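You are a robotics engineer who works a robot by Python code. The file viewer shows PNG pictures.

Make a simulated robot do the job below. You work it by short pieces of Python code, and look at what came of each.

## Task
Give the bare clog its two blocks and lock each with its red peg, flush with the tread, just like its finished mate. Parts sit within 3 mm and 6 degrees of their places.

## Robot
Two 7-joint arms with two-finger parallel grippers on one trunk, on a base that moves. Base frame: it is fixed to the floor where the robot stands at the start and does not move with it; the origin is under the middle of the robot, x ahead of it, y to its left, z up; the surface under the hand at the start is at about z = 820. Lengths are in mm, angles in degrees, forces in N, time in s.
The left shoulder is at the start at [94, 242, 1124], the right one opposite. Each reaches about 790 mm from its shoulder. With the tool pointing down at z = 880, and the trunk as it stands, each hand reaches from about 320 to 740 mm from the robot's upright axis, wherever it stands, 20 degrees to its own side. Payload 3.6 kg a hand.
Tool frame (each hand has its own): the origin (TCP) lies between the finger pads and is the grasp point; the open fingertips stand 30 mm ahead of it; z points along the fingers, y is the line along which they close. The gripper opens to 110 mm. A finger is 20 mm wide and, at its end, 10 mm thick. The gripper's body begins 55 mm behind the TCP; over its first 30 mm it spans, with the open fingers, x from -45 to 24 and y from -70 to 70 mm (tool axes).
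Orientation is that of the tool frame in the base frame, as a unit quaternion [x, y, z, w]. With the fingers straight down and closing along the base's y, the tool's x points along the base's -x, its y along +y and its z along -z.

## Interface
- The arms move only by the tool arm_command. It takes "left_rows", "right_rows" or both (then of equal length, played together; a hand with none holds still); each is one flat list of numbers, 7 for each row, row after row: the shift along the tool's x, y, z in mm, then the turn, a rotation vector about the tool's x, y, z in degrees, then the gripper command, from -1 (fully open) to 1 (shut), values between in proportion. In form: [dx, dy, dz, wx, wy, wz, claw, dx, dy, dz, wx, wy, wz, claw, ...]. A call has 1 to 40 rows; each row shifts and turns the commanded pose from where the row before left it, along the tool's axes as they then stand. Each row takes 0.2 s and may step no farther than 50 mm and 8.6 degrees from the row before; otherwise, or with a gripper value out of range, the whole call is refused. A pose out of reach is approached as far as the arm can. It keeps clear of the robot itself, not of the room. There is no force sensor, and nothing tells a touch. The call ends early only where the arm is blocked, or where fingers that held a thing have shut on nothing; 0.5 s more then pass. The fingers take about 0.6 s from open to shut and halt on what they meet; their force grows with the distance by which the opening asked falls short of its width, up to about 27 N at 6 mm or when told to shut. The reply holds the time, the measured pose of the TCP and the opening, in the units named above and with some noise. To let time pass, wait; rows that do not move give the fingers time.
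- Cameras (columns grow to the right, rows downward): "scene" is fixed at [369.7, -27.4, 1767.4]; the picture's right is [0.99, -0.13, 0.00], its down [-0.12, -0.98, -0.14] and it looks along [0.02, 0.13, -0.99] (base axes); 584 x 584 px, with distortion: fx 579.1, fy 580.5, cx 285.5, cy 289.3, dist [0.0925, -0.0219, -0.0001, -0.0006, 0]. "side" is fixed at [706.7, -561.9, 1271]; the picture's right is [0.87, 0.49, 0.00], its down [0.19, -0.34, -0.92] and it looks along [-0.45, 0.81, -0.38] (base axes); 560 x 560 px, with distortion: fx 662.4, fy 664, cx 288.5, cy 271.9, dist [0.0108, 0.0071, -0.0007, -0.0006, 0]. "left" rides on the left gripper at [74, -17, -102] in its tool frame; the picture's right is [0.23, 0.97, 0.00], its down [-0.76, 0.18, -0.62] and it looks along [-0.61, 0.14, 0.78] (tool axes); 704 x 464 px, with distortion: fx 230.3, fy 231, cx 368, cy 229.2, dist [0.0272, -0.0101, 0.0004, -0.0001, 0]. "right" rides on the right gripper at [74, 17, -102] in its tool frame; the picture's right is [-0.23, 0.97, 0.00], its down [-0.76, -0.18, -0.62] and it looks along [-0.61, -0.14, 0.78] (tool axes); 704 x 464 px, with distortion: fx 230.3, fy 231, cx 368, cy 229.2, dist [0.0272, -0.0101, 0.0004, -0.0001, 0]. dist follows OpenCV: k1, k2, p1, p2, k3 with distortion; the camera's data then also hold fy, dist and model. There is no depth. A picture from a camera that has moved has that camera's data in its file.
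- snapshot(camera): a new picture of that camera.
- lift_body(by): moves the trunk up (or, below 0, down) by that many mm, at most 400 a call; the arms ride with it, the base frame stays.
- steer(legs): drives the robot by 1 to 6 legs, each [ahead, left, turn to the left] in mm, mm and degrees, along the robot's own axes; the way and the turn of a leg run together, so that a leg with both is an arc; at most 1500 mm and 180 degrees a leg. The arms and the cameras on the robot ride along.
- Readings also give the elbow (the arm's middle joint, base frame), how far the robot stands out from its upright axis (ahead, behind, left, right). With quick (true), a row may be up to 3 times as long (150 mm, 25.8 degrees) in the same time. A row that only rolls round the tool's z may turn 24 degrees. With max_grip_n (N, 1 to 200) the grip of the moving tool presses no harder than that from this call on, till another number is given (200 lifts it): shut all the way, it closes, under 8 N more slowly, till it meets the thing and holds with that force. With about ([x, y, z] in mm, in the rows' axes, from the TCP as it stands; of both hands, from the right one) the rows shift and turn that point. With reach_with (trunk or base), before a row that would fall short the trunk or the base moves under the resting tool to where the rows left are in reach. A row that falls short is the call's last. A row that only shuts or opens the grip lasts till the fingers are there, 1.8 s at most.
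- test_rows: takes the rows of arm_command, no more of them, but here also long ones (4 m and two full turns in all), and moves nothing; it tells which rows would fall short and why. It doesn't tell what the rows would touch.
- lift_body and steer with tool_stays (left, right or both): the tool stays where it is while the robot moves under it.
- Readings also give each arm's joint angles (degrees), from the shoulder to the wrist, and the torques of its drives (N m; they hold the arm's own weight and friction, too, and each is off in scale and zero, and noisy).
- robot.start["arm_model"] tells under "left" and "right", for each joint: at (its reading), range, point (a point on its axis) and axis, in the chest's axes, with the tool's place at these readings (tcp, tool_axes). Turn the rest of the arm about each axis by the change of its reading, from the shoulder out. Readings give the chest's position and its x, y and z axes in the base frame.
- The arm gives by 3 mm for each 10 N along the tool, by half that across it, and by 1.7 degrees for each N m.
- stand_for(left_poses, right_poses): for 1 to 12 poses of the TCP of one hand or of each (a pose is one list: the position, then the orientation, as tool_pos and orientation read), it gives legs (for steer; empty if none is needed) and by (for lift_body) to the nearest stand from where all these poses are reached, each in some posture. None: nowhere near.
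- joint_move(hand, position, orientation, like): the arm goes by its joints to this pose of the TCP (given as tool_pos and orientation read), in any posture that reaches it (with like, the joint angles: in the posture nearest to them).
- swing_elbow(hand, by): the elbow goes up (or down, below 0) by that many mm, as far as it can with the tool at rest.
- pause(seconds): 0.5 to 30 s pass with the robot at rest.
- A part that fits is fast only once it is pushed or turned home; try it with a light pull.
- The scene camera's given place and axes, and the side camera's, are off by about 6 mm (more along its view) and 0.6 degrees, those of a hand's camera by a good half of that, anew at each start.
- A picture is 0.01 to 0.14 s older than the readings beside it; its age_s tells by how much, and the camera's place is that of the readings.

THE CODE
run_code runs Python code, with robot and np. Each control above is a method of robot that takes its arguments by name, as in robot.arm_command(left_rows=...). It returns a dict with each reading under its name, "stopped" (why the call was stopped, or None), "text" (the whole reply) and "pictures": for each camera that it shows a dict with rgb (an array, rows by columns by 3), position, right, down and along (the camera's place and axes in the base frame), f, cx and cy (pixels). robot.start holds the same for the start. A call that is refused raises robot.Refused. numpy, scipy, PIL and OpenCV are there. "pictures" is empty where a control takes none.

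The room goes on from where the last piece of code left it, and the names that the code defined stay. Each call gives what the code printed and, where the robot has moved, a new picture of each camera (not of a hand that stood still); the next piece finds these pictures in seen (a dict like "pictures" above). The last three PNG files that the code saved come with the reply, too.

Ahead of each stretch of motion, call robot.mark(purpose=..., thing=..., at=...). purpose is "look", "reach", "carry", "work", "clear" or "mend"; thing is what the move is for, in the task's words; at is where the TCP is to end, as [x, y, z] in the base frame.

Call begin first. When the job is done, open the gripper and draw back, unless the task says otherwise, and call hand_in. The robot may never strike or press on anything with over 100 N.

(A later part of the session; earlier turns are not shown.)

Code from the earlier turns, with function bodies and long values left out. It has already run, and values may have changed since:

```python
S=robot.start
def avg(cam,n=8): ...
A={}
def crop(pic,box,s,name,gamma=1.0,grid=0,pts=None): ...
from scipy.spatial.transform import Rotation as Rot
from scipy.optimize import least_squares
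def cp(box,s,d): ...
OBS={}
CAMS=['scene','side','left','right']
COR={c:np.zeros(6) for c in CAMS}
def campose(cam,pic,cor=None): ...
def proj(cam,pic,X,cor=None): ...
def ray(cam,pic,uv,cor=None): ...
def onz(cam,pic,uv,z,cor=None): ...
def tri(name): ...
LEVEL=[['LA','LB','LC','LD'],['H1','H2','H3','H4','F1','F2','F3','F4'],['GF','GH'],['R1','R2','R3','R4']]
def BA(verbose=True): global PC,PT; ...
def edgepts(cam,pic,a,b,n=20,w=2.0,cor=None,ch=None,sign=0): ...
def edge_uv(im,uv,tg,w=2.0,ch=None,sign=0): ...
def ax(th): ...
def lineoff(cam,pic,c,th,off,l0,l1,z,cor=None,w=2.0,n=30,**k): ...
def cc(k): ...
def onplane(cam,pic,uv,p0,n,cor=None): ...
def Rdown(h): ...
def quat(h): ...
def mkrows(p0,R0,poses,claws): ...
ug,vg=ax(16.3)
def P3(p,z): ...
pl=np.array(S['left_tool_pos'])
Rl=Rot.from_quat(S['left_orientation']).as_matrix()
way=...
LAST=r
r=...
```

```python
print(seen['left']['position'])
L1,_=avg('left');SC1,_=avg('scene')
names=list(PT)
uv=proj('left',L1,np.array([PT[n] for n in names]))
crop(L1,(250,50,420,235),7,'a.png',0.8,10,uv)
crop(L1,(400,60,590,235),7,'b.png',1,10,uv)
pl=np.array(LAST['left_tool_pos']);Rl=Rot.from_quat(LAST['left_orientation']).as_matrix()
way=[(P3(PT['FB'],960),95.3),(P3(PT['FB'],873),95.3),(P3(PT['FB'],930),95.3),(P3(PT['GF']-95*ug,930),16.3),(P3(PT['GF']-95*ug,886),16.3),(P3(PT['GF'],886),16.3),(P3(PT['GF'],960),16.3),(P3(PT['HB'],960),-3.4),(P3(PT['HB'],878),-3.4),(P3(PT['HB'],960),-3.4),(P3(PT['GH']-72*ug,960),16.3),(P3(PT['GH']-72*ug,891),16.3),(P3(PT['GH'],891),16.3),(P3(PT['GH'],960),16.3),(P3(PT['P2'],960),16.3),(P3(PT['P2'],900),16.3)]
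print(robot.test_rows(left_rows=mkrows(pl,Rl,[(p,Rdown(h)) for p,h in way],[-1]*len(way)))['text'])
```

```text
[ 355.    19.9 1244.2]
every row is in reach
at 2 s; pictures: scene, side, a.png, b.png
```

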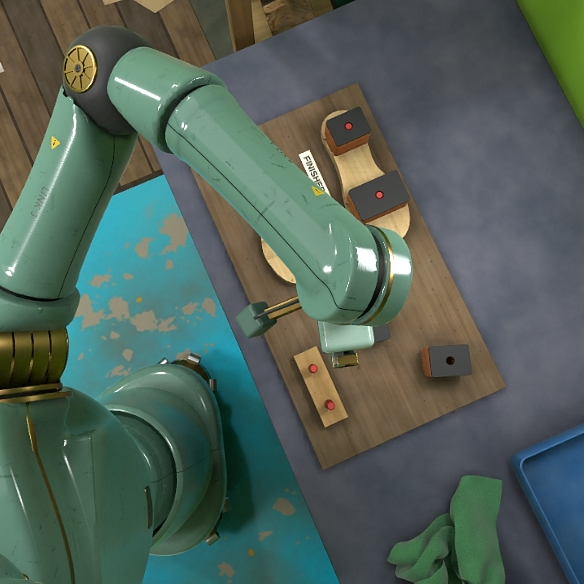

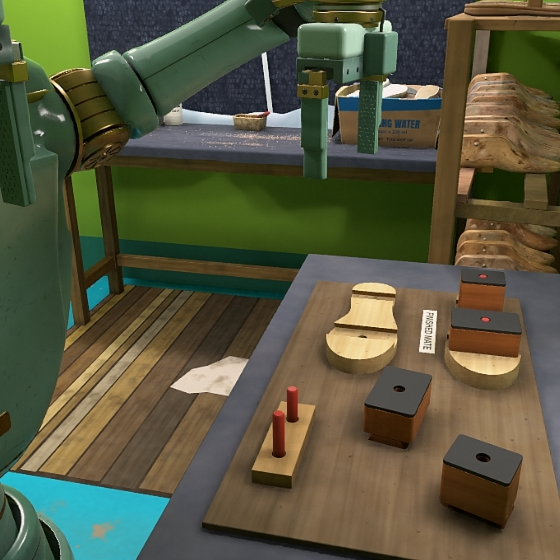

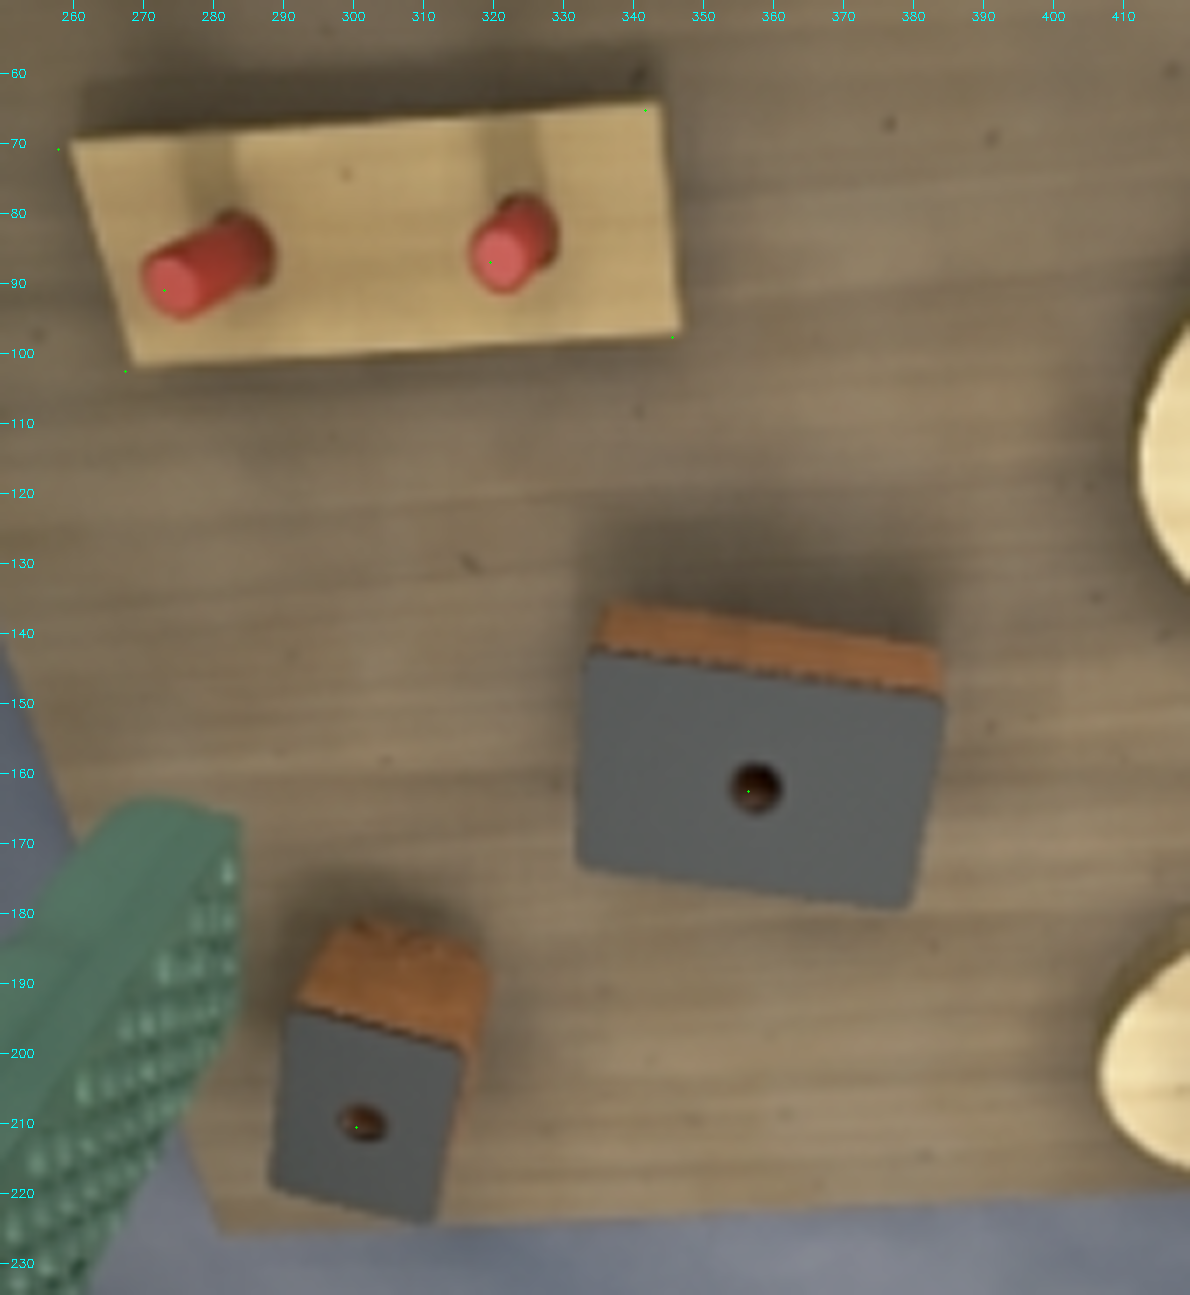

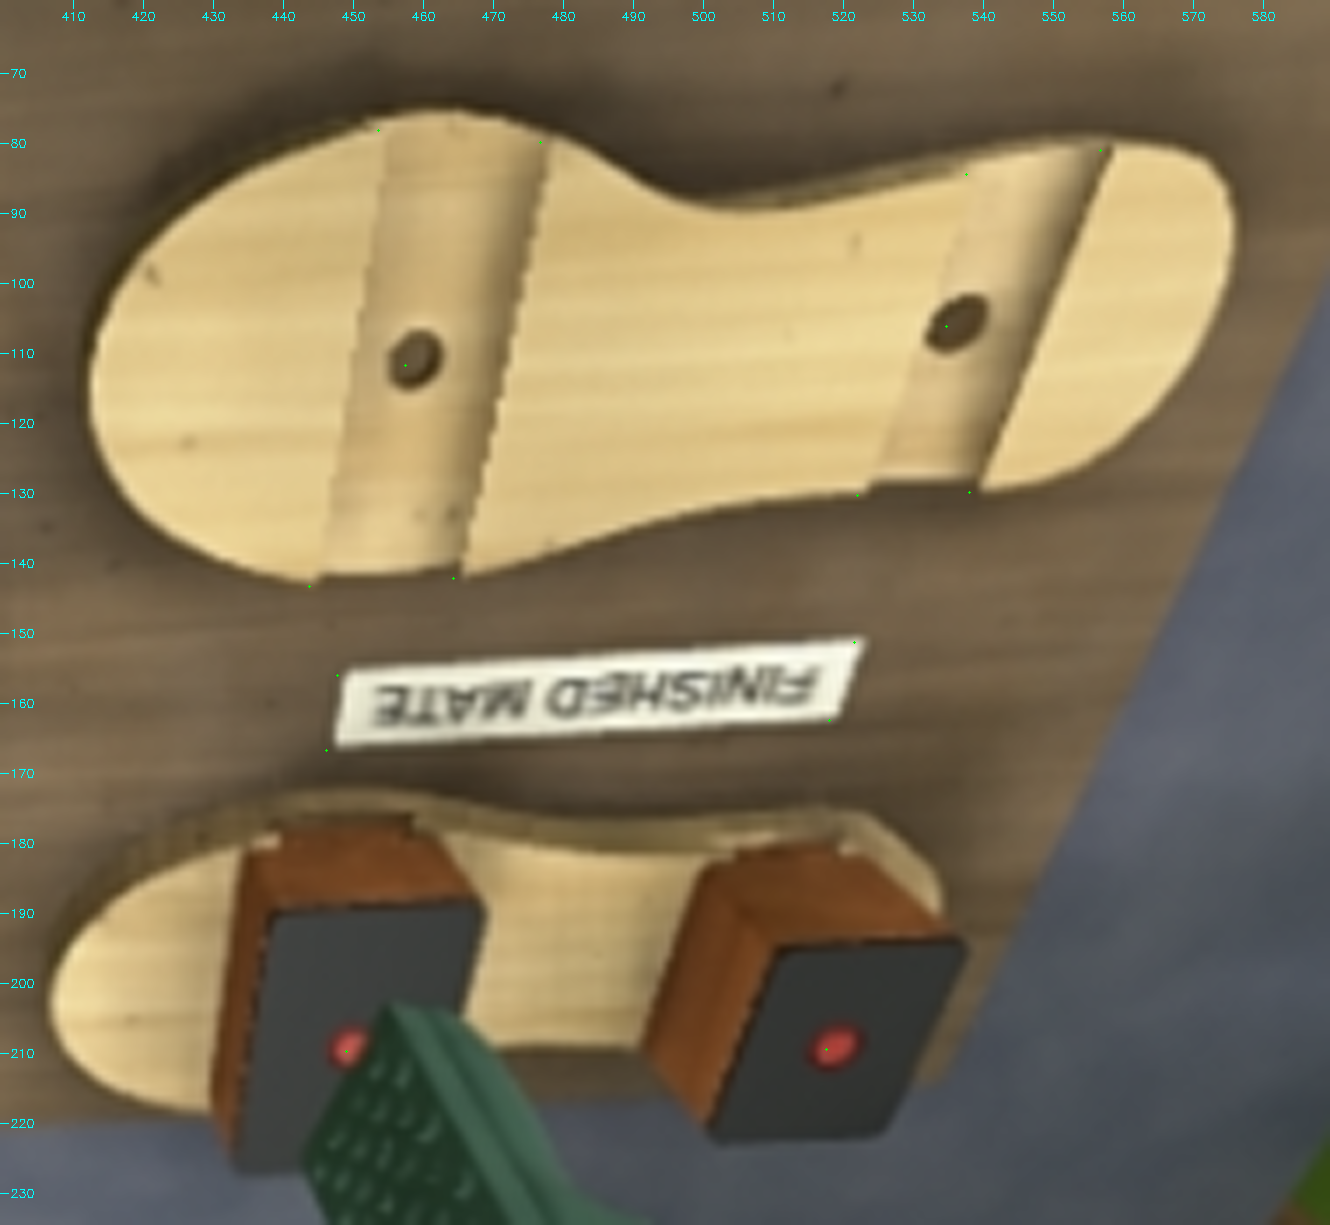

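```python
OBS['left1']=('left',L1,{**cp((250,50),7,dict(R4=(69,141),R1=(661,101),R2=(682,330),R3=(134,367),P2=(173,286),P1=(499,258),FB=(756,787),HB=(362,1123))),
 **cp((400,60),7,dict(GF=(415,359),GH=(957,323),MH=(836,1046),LD=(346,671),LC=(334,746),LA=(866,637),LB=(839,718),F4=(318,584),F2=(463,576),F1=(551,135),H1=(1114,145),H2=(980,490),H4=(866,493)))})
rr=np.array([0.2268,0.9739,0]);rr/=np.linalg.norm(rr);al=np.array([-0.6233*rr[1],0.6233*rr[0],0.782]);al/=np.linalg.norm(al)
RCT=np.array([rr,np.cross(al,rr),al]).T;TCT=np.array([74,-17.2,-102.])
def toolfrompic(pic):
    t,R=campose('left',pic,np.zeros(6));Rt=R@RCT.T;return t-Rt@TCT,Rt
def hdg(R): return np.degrees(np.arctan2(R[1,0],R[0,0]))
def showpose(p,R): return f"{np.round(p,2)} hdg {hdg(R):.2f} ztilt {np.degrees(R[:2,2]).round(2)}"
print(showpose(*toolfrompic(A['left'])),showpose(*toolfrompic(L1)),showpose(pl,Rl))
p_,R_=toolfrompic(L1)
CMD={'p':(p_*2+pl)/3,'R':Rdown((hdg(R_)%360+hdg(Rl)%360)/2),'c':-1.0}
def claw(w): return float(1-2*w/110)
from scipy.interpolate import BSpline
def path(ctrl,R1=None,c1=None,v=35,w=7.5,rot=(0,1),cl=(0,1),nmin=1,ease=True):
    """smooth B-spline from the commanded pose through control points; rows eased at both ends"""
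    C=np.array([CMD['p']]+[np.array(c,float) for c in ctrl]);k=min(2,len(C)-1)
    kn=np.r_[np.zeros(k),np.linspace(0,1,len(C)-k+1),np.ones(k)]
    X=BSpline(kn,C,k)(np.linspace(0,1,600));s=np.r_[0,np.cumsum(np.linalg.norm(np.diff(X,axis=0),axis=1))];L=max(s[-1],1e-9)
    R0=CMD['R'];R1=R0 if R1 is None else R1;c0=CMD['c'];c1=c0 if c1 is None else c1
    rv=Rot.from_matrix(R0.T@R1).as_rotvec()
    for n in range(nmin,41):
        t=(np.arange(n)+.5)/n;sp=np.minimum(1,np.minimum(t,1-t)/0.25+0.15) if ease else np.ones(n);f=np.cumsum(sp)/sp.sum()
        ps=np.stack([np.interp(f*L,s,X[:,i]) for i in range(3)],1)
        fr=np.clip((f-rot[0])/(rot[1]-rot[0]),0,1);fc=np.clip((f-cl[0])/(cl[1]-cl[0]),0,1)
        if np.diff(np.r_[0,f]).max()*L<=v and np.diff(np.r_[0,fr]).max()*np.degrees(np.linalg.norm(rv))<=w:break
    else: raise Exception('too long')
    return [(p,R0@Rot.from_rotvec(rv*a).as_matrix()) for p,a in zip(ps,fr)],[float(c0+(c1-c0)*a) for a in fc]
LOG=[]
def run(poses,claws,**kw):
    global LAST
    r=robot.arm_command(left_rows=mkrows(CMD['p'],CMD['R'],poses,claws),**kw);LAST=r
    CMD.update(p=np.array(poses[-1][0],float),R=poses[-1][1],c=claws[-1])
    print('t',r['t'],'stopped',r['stopped'],'gap',r['left_finger_gap'],'joints',r['left_joint angles'],'tq',r['left_joint torques'],'chest',r.get('chest position'))
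    print('  cmd ',showpose(CMD['p'],CMD['R']));print('  read',showpose(r['left_tool_pos'],Rot.from_quat(r['left_orientation']).as_matrix()))
    if 'left' in r['pictures']:print('  cam ',showpose(*toolfrompic(r['pictures']['left'])))
    LOG.append((dict(CMD),{k:v for k,v in r.items() if k!='pictures'}))
    if r['stopped']: print(r['text']); raise Exception('stopped')
    return r
robot.mark(purpose="reach",thing="front block",at=[509,33,925])
tgt=np.array([509,35.5,925.])
r=run(*path([tgt+[0,0,80],tgt],Rdown(95.3),claw(80),v=40,w=8.2))
```

```text
[ 453.89  244.25 1142.08] hdg -179.96 ztilt [-0.   -0.06] [ 428.95   36.71 1142.09] hdg 179.70 ztilt [-0.08 -0.  ] [ 429.8   35.  1140.9] hdg 179.66 ztilt [0. 0.]
t 5.9 stopped None gap 79.5 joints [89.3, 45.2, -74.1, 97.4, 123.9, -121.3, 7.9] tq [11.34, 0.81, 7.16, 2.01, 0.04, 0.02, 0.1] chest [49.5, -205.5, 1127.0]
  cmd  [509.   35.5 925. ] hdg 95.30 ztilt [0. 0.]
  read [508.6  33.2 925. ] hdg 95.59 ztilt [-0.25  0.07]
at 6 s; pictures: scene, left, side
```

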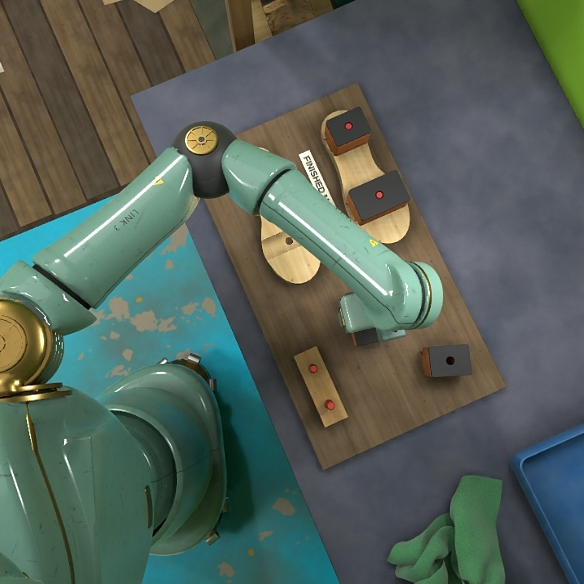

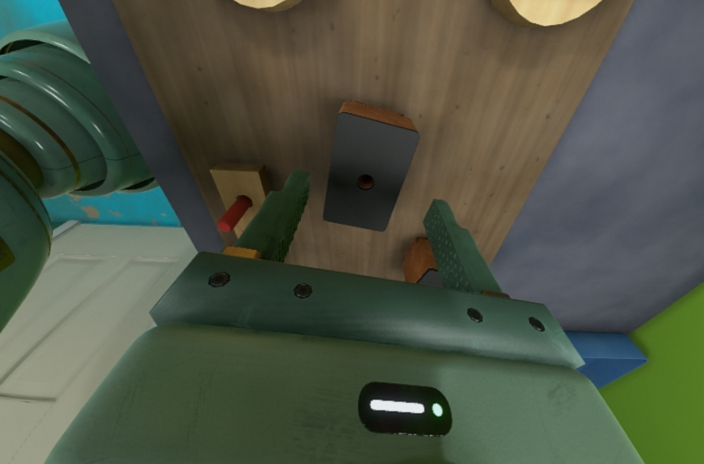

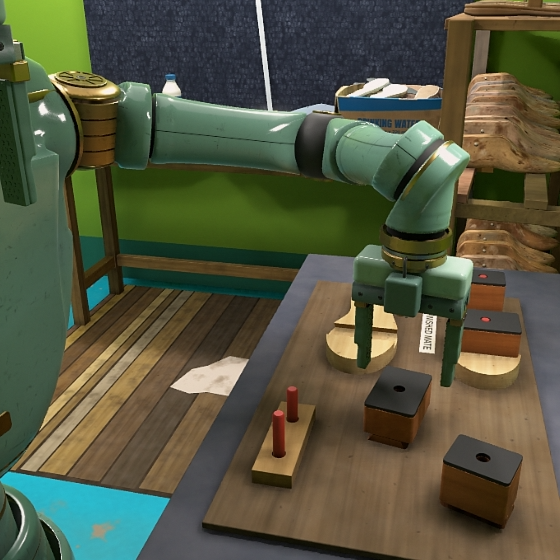

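```python
L2,_=avg('left');SD2,_=avg('side')
print(showpose(*toolfrompic(L2)))
uv=proj('left',L2,np.array([PT[n] for n in ['FB','P1','R1','R2']]))
crop(L2,(200,85,470,260),5,'a.png',0.7,10,uv)
p_,R_=toolfrompic(L2)
F=np.array([[x,s*y,z] for x in(-10,10) for s in(1,-1) for y in(39.75,49.75) for z in (30,)])
crop(SD2,(340,290,480,410),9,'b.png',0.7,10,proj('side',SD2,p_+F@R_.T))
crop(L2,(240,150,500,290),5,'c.png',0.6,10,proj('left',L2,p_+F@R_.T))
```

```text
[508.56  35.56 925.59] hdg 95.62 ztilt [-0.4  -0.05]
at 6 s; pictures: a.png, b.png, c.png
```

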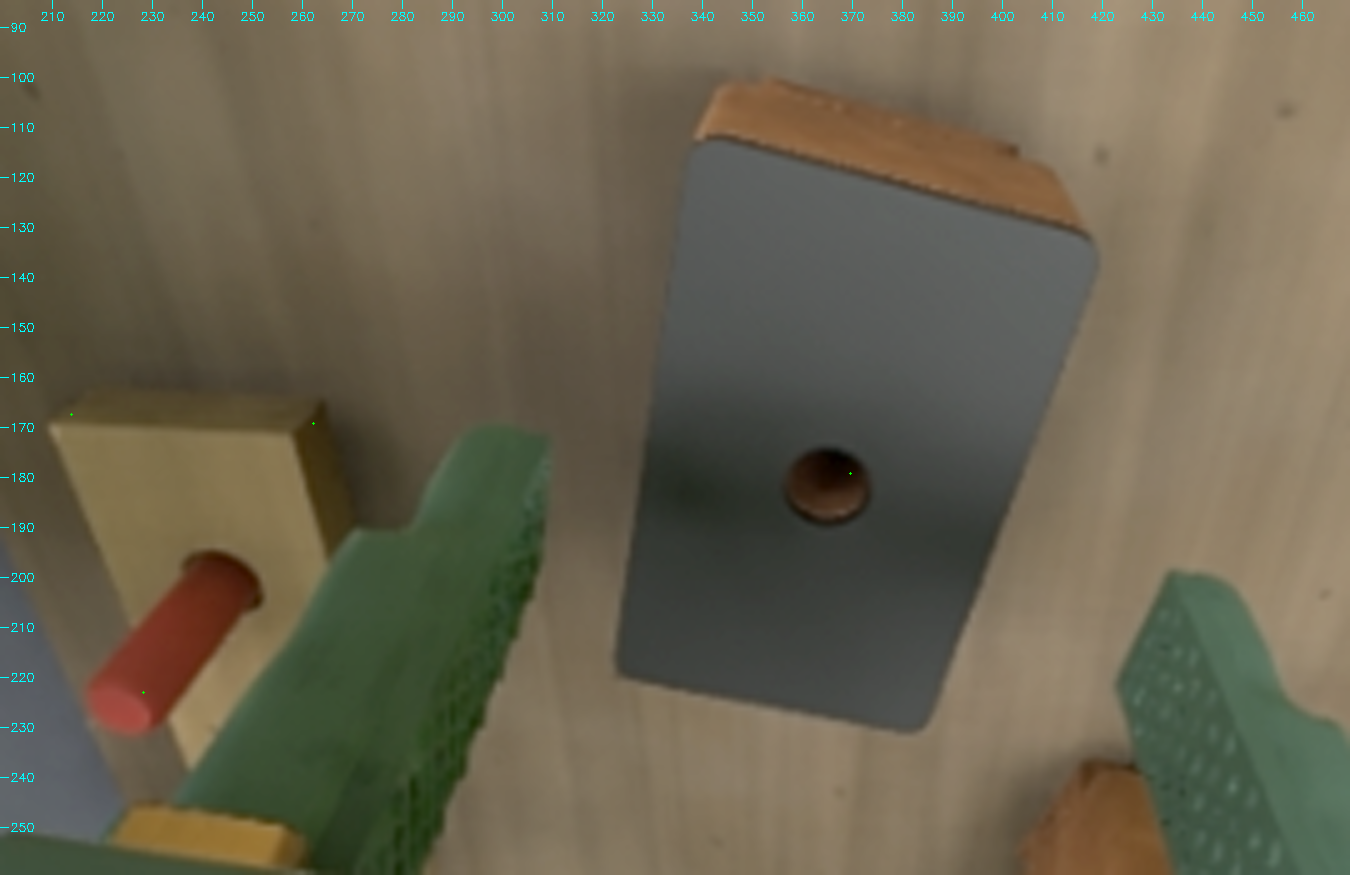

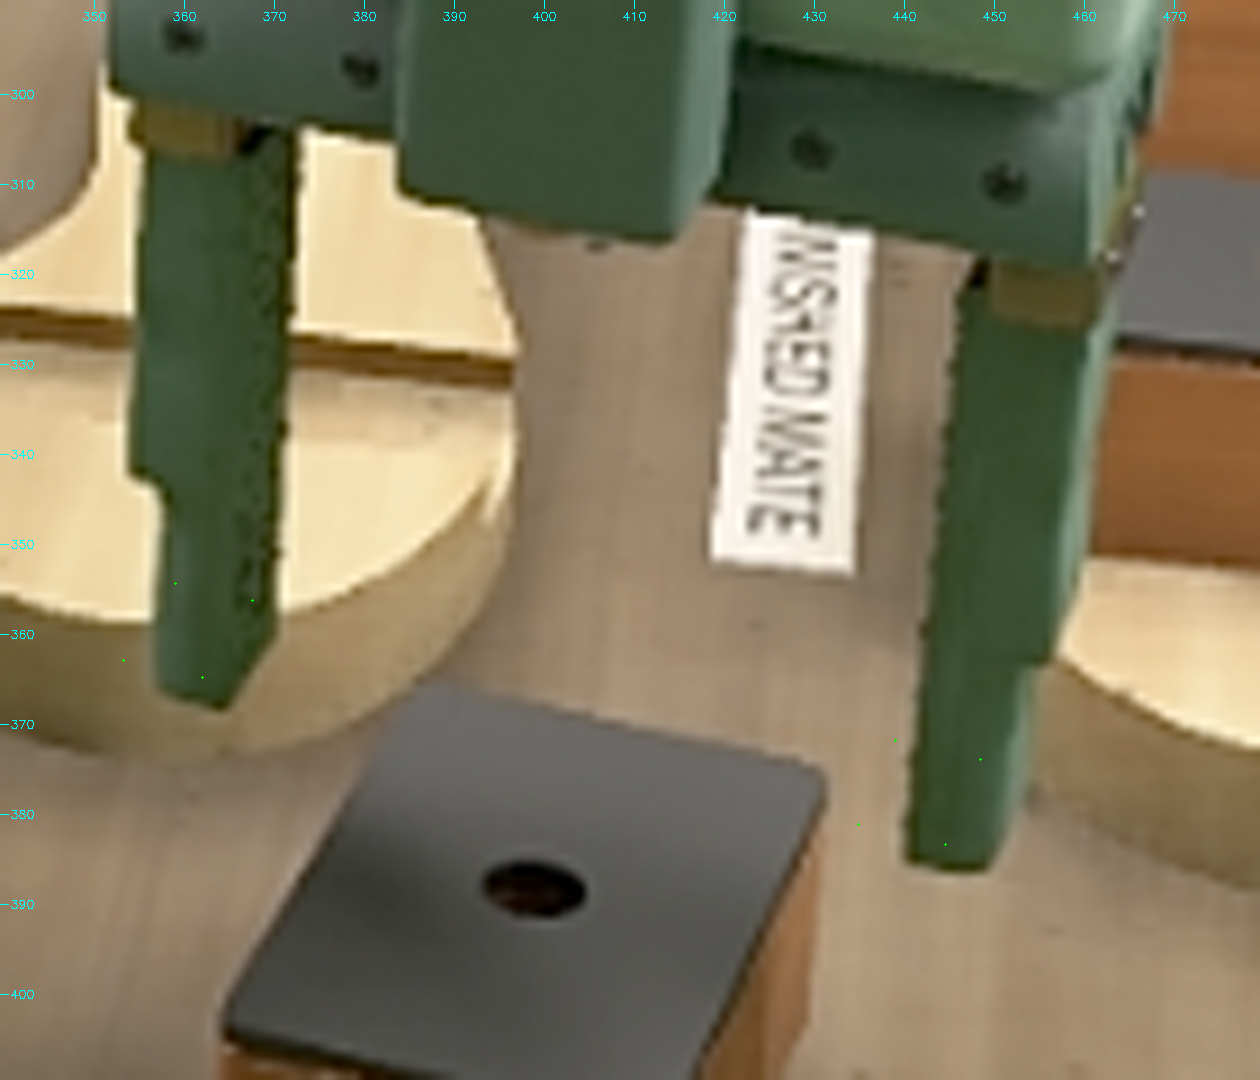

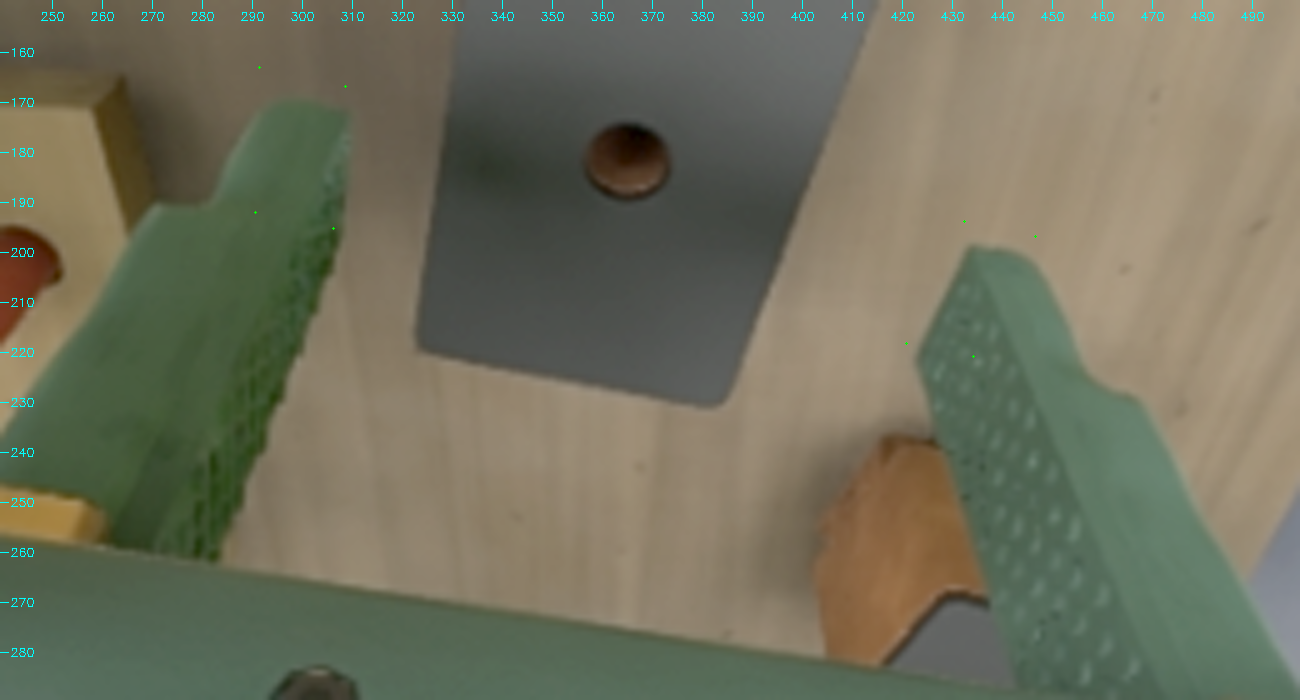

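```python
OBS['left2']=('left',L2,cp((200,85),5,dict(FB=(828,486),P1=(121,708),R1=(49,425),R2=(292,433))))
# finger-tip observations: (hand picture giving the tool pose, camera, picture, sx, sy, gap, uv)
c1=cp((240,150),5,dict(a=(352,108),b=(970,245),c=(915,358)));c2=cp((340,290),9,dict(a=(226,714),b=(278,632),c=(903,866)))
FOBS=[('left2','left',L2,1,-1,79.7,c1['a']),('left2','left',L2,1,1,79.7,c1['b']),('left2','left',L2,-1,1,79.7,c1['c']),
      ('left2','side',SD2,-1,-1,79.7,c2['a']),('left2','side',SD2,1,-1,79.7,c2['b']),('left2','side',SD2,-1,1,79.7,c2['c'])]
def picfromtool(p,R,base=None):
    q=dict(L2 if base is None else base);Rc=R@RCT;q.update(position=p+R@TCT,right=Rc[:,0],down=Rc[:,1],along=Rc[:,2]);return q
def addpose(p,R,h): return p+h[:3],Rot.from_rotvec(np.radians(h[3:])).as_matrix()@R
def BA(verbose=True):
    global PT,PC,TP
    names=sorted({k for _,_,o in OBS.values() for k in o}); names=[n for n in names if tri(n) is not None]
    hp=[k for k,v in OBS.items() if v[0] in('left','right')]
    T0={k:toolfrompic(OBS[k][1]) for k in hp}
    x0=np.r_[np.concatenate([COR[c] for c in CAMS]),np.zeros(6*len(hp)),np.concatenate([tri(n) for n in names]),0,0,0]
    def un(x):
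        return {c:x[6*i:6*i+6] for i,c in enumerate(CAMS)},{k:x[24+6*i:30+6*i] for i,k in enumerate(hp)},dict(zip(names,x[24+6*len(hp):-3].reshape(-1,3))),x[-3:]
    def f(x,rep=False):
        C,H,X,fg=un(x);r=[];T={k:addpose(*T0[k],H[k]) for k in hp}
        for k,(cam,pic,o) in OBS.items():
            ns=[n for n in o if n in X]
            if k in T: pic=picfromtool(*T[k],pic)
            e=proj(cam,pic,np.array([X[n] for n in ns]),C[cam])-np.array([o[n] for n in ns])
            if rep: print(k,'rms',np.sqrt((e**2).mean()).round(2),{n:v.round(1).tolist() for n,v in zip(ns,e) if np.abs(v).max()>0.6},H[k].round(2) if k in H else '')
            r.append(e.ravel()/0.3)
        for k,cam,pic,sx,sy,g,uv in FOBS:
            p,R=T[k]
            if cam=='left':pic=picfromtool(p,R,pic)
            e=proj(cam,pic,p+R@[sx*(9.6+fg[0]),sy*(g/2+fg[1]),30+fg[2]],C[cam])[0]-uv
            if rep:print('  finger',cam,e.round(1))
            r.append(e/0.5)
        r.append(fg/0.5)
        for c in CAMS:
            r.append(C[c]/(np.array([4,4,7,.4,.4,.4]) if c in('scene','side') else np.array([2.2,2.2,3,.25,.25,.25])))
        for k in hp: r.append(H[k]/(np.array([2,2,.7,.12,.12,.2]) if k.endswith('t0') else np.array([.8,.8,.7,.12,.12,.12])))
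        for g in LEVEL:
            z=np.array([X[n][2] for n in g if n in X]); r.append((z-z.mean())/0.15)
        return np.concatenate(r)
    s=least_squares(f,x0,loss='soft_l1',f_scale=2)
    C,PC,PT,fg=un(s.x);COR.update(C);TP={k:addpose(*T0[k],PC[k]) for k in hp}
    cov=np.linalg.inv(s.jac.T@s.jac);sd=un(np.sqrt(np.diag(cov)))
    if verbose:
        f(s.x,True);print('fg',fg)
        for c in CAMS:print(c,C[c].round(2),sd[0][c].round(2))
        for n in names:print(n,PT[n].round(1),sd[2][n].round(1))
        for k in hp:print(k,showpose(*TP[k]))
BA()
pic=picfromtool(*TP['left2'],L2);z=PT['FB'][2]
def fl(t):return tuple(map(float,t))
print([fl(lineoff('left',pic,PT['FB'],95.3,s*27,-35,35,z,w=3)) for s in(1,-1)],[fl(lineoff('left',pic,PT['FB'],185.3,s*42,-20,20,z,w=3)) for s in(1,-1)])
```

```text
scene0 rms 0.18 {} 
left0 rms 0.17 {} [-1.07 -0.07 -0.    0.04  0.05  0.07]
side0 rms 0.14 {} 
right0 rms 0.16 {} [-1.83  1.28 -0.01 -0.02 -0.   -0.08]
left1 rms 0.16 {'R1': [-0.6, 0.3]} [ 0.36  0.24 -0.01 -0.   -0.05  0.06]
left2 rms 0.09 {} [ 0.03 -0.47 -0.01 -0.    0.01 -0.05]
  finger left [0.  0.2]
  finger left [ 0.  -0.5]
  finger left [-0.  0.]
  finger side [ 0.2 -0.3]
  finger side [-0.2  0.3]
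  finger side [-0.1 -0.2]
fg [ 0.08668299  0.47204071 -0.02515715]
scene [ 2.4   1.68 -2.38  0.   -0.18  0.41] [2.99 2.81 2.61 0.17 0.19 0.15]
side [ 0.58 -1.47  8.69 -0.34 -0.56  0.01] [1.93 1.46 2.51 0.1  0.15 0.14]
left [-2.15 -2.37 -1.48  0.05  0.17 -0.24] [0.42 0.55 0.89 0.15 0.14 0.14]
right [ 1.   -2.04 -2.83  0.02 -0.14  0.04] [1.69 1.7  1.84 0.16 0.17 0.17]
F1 [355.9 179.  852. ] [0.9 0.9 1.1]
F2 [439.  203.9 852.1] [0.9 0.9 1.1]
F3 [361.4 146.2 852.1] [0.9 0.8 1.1]
F4 [448.4 171.5 852.1] [0.8 0.8 1.1]
FB [504.3  34.9 874.6] [0.7 0.7 0.9]
GF [400.6 175.  843.1] [0.9 0.9 1.2]
GH [367.4 287.4 843.1] [1.1 1.2 1.2]
H1 [332.1 290.6 852.1] [1.1 1.2 1.1]
H2 [395.5 309.2 852.1] [1.1 1.2 1.1]
H3 [341.7 266.8 852.1] [1.1 1.1 1.1]
H4 [401.7 284.7 852.1] [1.  1.1 1.1]
HB [614.8 -49.  884.8] [0.9 0.8 1. ]
LA [435.8 321.6 830.2] [1.1 1.2 1.1]
LB [455.5 328.2 830.3] [1.1 1.2 1.1]
LC [492.6 203.  830.2] [0.9 0.9 1.1]
LD [472.9 196.9 830.2] [0.9 0.9 1.1]
MF [548.6 218.4 887.7] [0.9 1.  1. ]
MH [515.2 330.8 897.8] [1.1 1.3 1.1]
P1 [410.2 -33.6 883.6] [0.8 0.7 0.9]
P2 [427.2 -90.9 893.4] [0.8 0.8 0.9]
R1 [382.8 -11.1 846.2] [0.8 0.8 1. ]
R2 [420.7   0.5 846.2] [0.8 0.7 1. ]
R3 [ 454.7 -114.2  846.2] [0.8 0.9 1. ]
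R4 [ 416.6 -125.5  846.2] [0.9 0.9 1. ]
left0 [ 452.81  244.18 1142.08] hdg -179.89 ztilt [-0.05 -0.02]
right0 [ 383.17 -144.06 1178.59] hdg 153.70 ztilt [0.01 0.04]
left1 [ 429.31   36.95 1142.09] hdg 179.76 ztilt [-0.03 -0.  ]
left2 [508.59  35.09 925.58] hdg 95.57 ztilt [-0.41 -0.05]
[(26.78, 94.9, 0.15, 26.0), (-26.74, 94.94, 0.07, 28.0)] [(41.82, 185.55, 0.07, 30.0), (-42.21, 185.5, 0.04, 27.0)]
at 6 s; pictures: none, as the robot has not moved
```

```python
def tilt(R,tx,ty): # lean the tool z toward +x by tx and +y by ty (degrees)
    return Rot.from_rotvec(np.radians([ty,-tx,0])).as_matrix()@R
print(showpose([0,0,0],tilt(Rdown(95),0.3,0.1)))
tgt=np.array([504.6,35.4,876.3])
robot.mark(purpose="reach",thing="front block",at=tgt.tolist())
po,cl=path([tgt+[0,0,25],tgt],tilt(Rdown(95.0),0.25,0),v=18)
r=run(po+[po[-1]],cl+[1.0])
L3,_=avg('left');SD3,_=avg('side');print(showpose(*toolfrompic(L3)))
```

```text
[0 0 0] hdg 95.00 ztilt [0.3 0.1]
t 8.0 stopped None gap 53.4 joints [82.3, 45.7, -73.2, 98.1, 115.4, -115.6, 3.7] tq [10.81, 2.27, 7.41, 2.26, -0.06, -0.02, 0.09] chest [49.6, -205.5, 1127.0]
  cmd  [504.6  35.4 876.3] hdg 95.00 ztilt [0.25 0.  ]
  read [504.3  35.6 876.2] hdg 94.94 ztilt [ 0.01 -0.16]
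[503.64  37.55 878.97] hdg 95.12 ztilt [ 0.   -0.21]
at 8 s; pictures: scene, left, side
```

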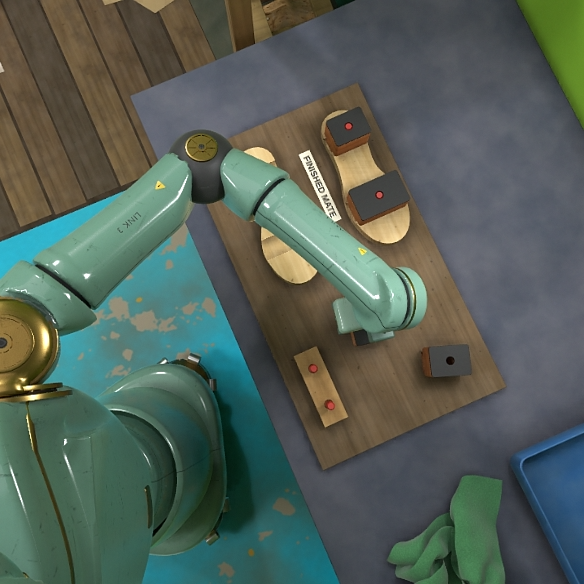

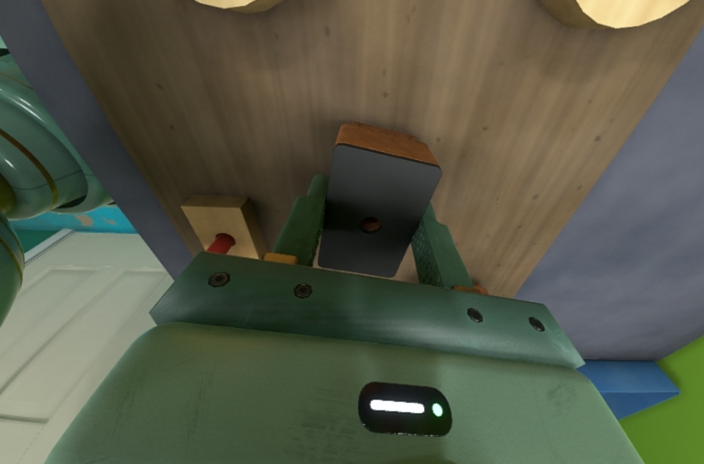

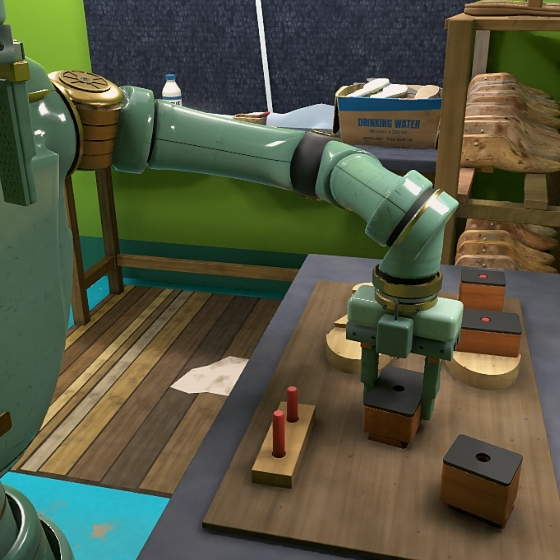

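```python
AM=S['arm_model']['left']
def fk(q):
    p=np.array(AM['tcp'],float);R=np.array(AM['tool_axes']).T
    for i in range(6,-1,-1):
        a=np.array(AM['axis'][i]);Q=Rot.from_rotvec(a/np.linalg.norm(a)*np.radians(q[i]-AM['at'][i])).as_matrix();o=np.array(AM['point'][i])
        p=o+Q@(p-o);R=Q@R
    cp_=np.mean([l[1]['chest position'] for l in LOG],0);cR=np.mean([np.array(l[1]['chest axes']).T for l in LOG],0)
    return cp_+cR@p,cR@R
for l in LOG:print('fk',showpose(*fk(l[1]['left_joint angles'])),l[1]['chest axes'])
# block in hand: a frame with the tool at the origin, heading 0
def inhand(pic,a,b,z):
    q=picfromtool(np.zeros(3),Rdown(0),pic)
    s=[lineoff('left',q,[0,0],0,k*b,-a+7,a-7,z,w=3) for k in(1,-1)];e=[lineoff('left',q,[0,0],90,k*a,-b+7,b-7,z,w=3) for k in(1,-1)]
    print([fl(t) for t in s],[fl(t) for t in e])
inhand(L3,42,27,-2)
crop(L3,(290,110,470,290),6,'a.png',0.6,10)
p0=CMD['p'].copy();tgt=P3(PT['GF']-95*ug,889.8)
po,cl=path([p0+[0,0,55],P3(PT['GF']-112*ug,945),tgt],tilt(Rdown(16.2),0.2,0),v=35,rot=(0.08,0.85))
for p,R in po:print(p.round(1),round(hdg(R),1),'u,v',round((p-PT['GF'])@ug),round((p-PT['GF'])@vg),'bottom',round(p[2]-46.2))
print(robot.test_rows(left_rows=mkrows(CMD['p'],CMD['R'],po,cl))['text'])
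```

```text
fk [509.16  33.2  924.57] hdg 95.48 ztilt [-0.21 -0.04] [[0.9785, -0.0053, -0.2063], [0.0054, 1.0, 0.0], [0.2063, -0.0011, 0.9785]]
fk [503.89  35.38 876.7 ] hdg 95.02 ztilt [ 0.04 -0.08] [[0.9785, -0.0053, -0.2063], [0.0054, 1.0, -0.0001], [0.2063, -0.001, 0.9785]]
[(27.26, -1.58, 0.36, 27.0), (-26.01, -0.14, 0.09, 27.0)] [(42.53, 86.22, 0.58, 30.0), (-41.0, 90.24, 0.04, 30.0)]
[504.3  35.5 881.7] 95.0 u,v 60 -163 bottom 836
[502.2  36.6 891.7] 95.0 u,v 59 -161 bottom 845
[495.4  40.1 904.5] 92.1 u,v 53 -156 bottom 858
[481.8  47.  917. ] 85.0 u,v 42 -146 bottom 871
[465.4  55.5 925.4] 77.7 u,v 29 -133 bottom 879
[448.   64.4 931. ] 70.3 u,v 14 -119 bottom 885
[430.2  73.5 934.7] 63.0 u,v 0 -106 bottom 888
[412.2  82.7 937.1] 55.7 u,v -15 -92 bottom 891
[394.1  91.9 938.4] 48.4 u,v -30 -78 bottom 892
[376.1 101.3 938.9] 41.0 u,v -44 -64 bottom 893
[358.2 110.9 938.2] 33.7 u,v -59 -50 bottom 892
[340.6 120.8 935.5] 26.4 u,v -73 -35 bottom 889
[324.1 131.  929.7] 19.0 u,v -86 -21 bottom 884
[311.2 140.5 918.3] 16.2 u,v -95 -8 bottom 872
[307.3 145.8 905. ] 16.2 u,v -98 -2 bottom 859
[308.1 147.8 895.1] 16.2 u,v -96 0 bottom 849
[309.4 148.3 889.8] 16.2 u,v -95 0 bottom 844
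every row is in reach
at 8 s; pictures: scene, side, a.png
```

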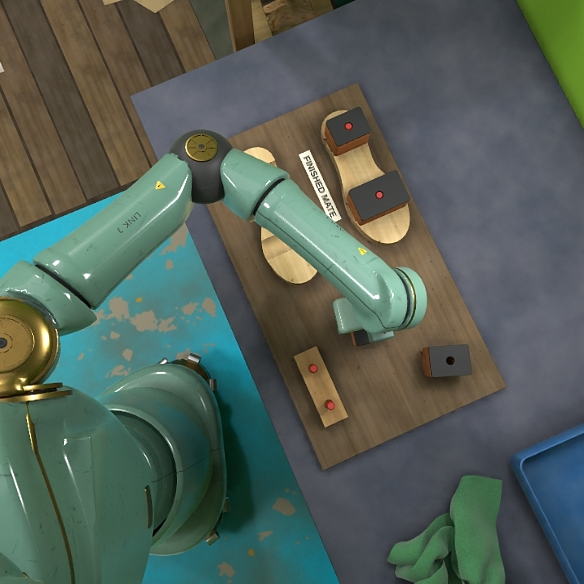

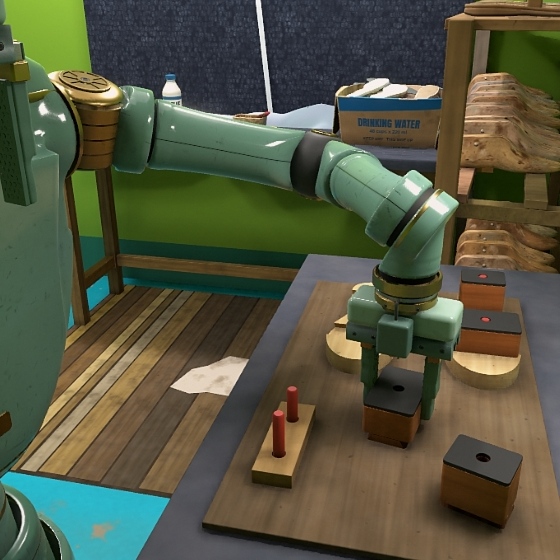

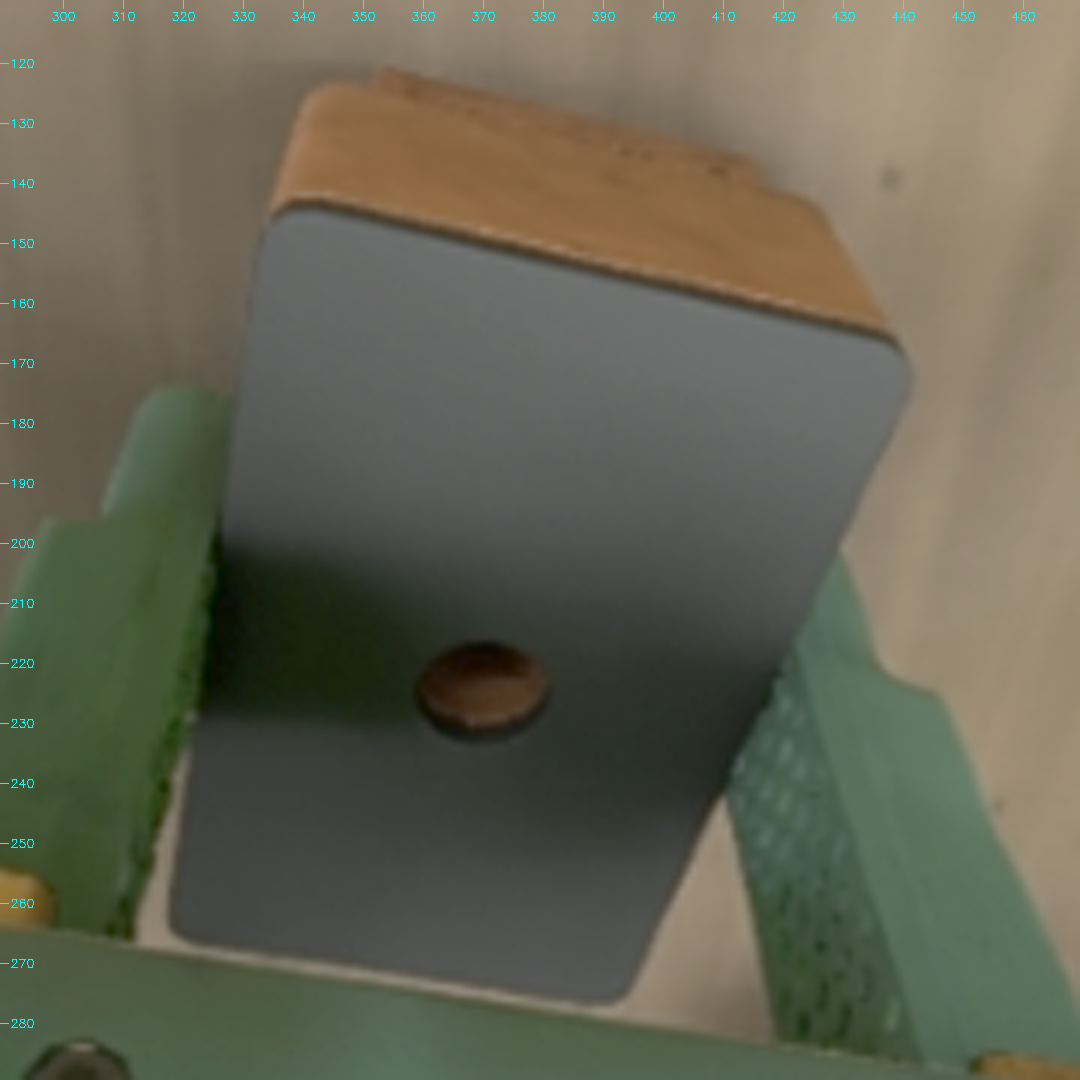

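```python
robot.mark(purpose="carry",thing="front block",at=tgt.tolist())
r=run(po,cl)
L4,_=avg('left');SD4,_=avg('side');SC4,_=avg('scene');print(showpose(*toolfrompic(L4)));print('fk',showpose(*fk(r['left_joint angles'])))
crop(L4,(240,0,560,290),4,'a.png',0.8,10)
crop(SD4,(225,260,405,380),7,'b.png',0.7,10)
crop(SC4,(190,200,330,310),8,'c.png',0.7,10)
```

```text
t 11.9 stopped None gap 53.4 joints [64.4, 89.7, -62.9, 138.9, 112.7, -100.0, -83.2] tq [4.35, 6.59, 5.98, 1.93, -0.21, 0.12, 0.01] chest [49.5, -205.4, 1127.0]
  cmd  [309.44 148.34 889.8 ] hdg 16.20 ztilt [0.2 0. ]
  read [307.7 148.3 888.7] hdg 16.10 ztilt [ 0.24 -0.08]
[308.36 149.7  891.24] hdg 16.19 ztilt [ 0.24 -0.02]
fk [308.17 147.38 889.62] hdg 16.05 ztilt [ 0.25 -0.1 ]
at 12 s; pictures: scene, left, side, a.png, b.png, c.png
```

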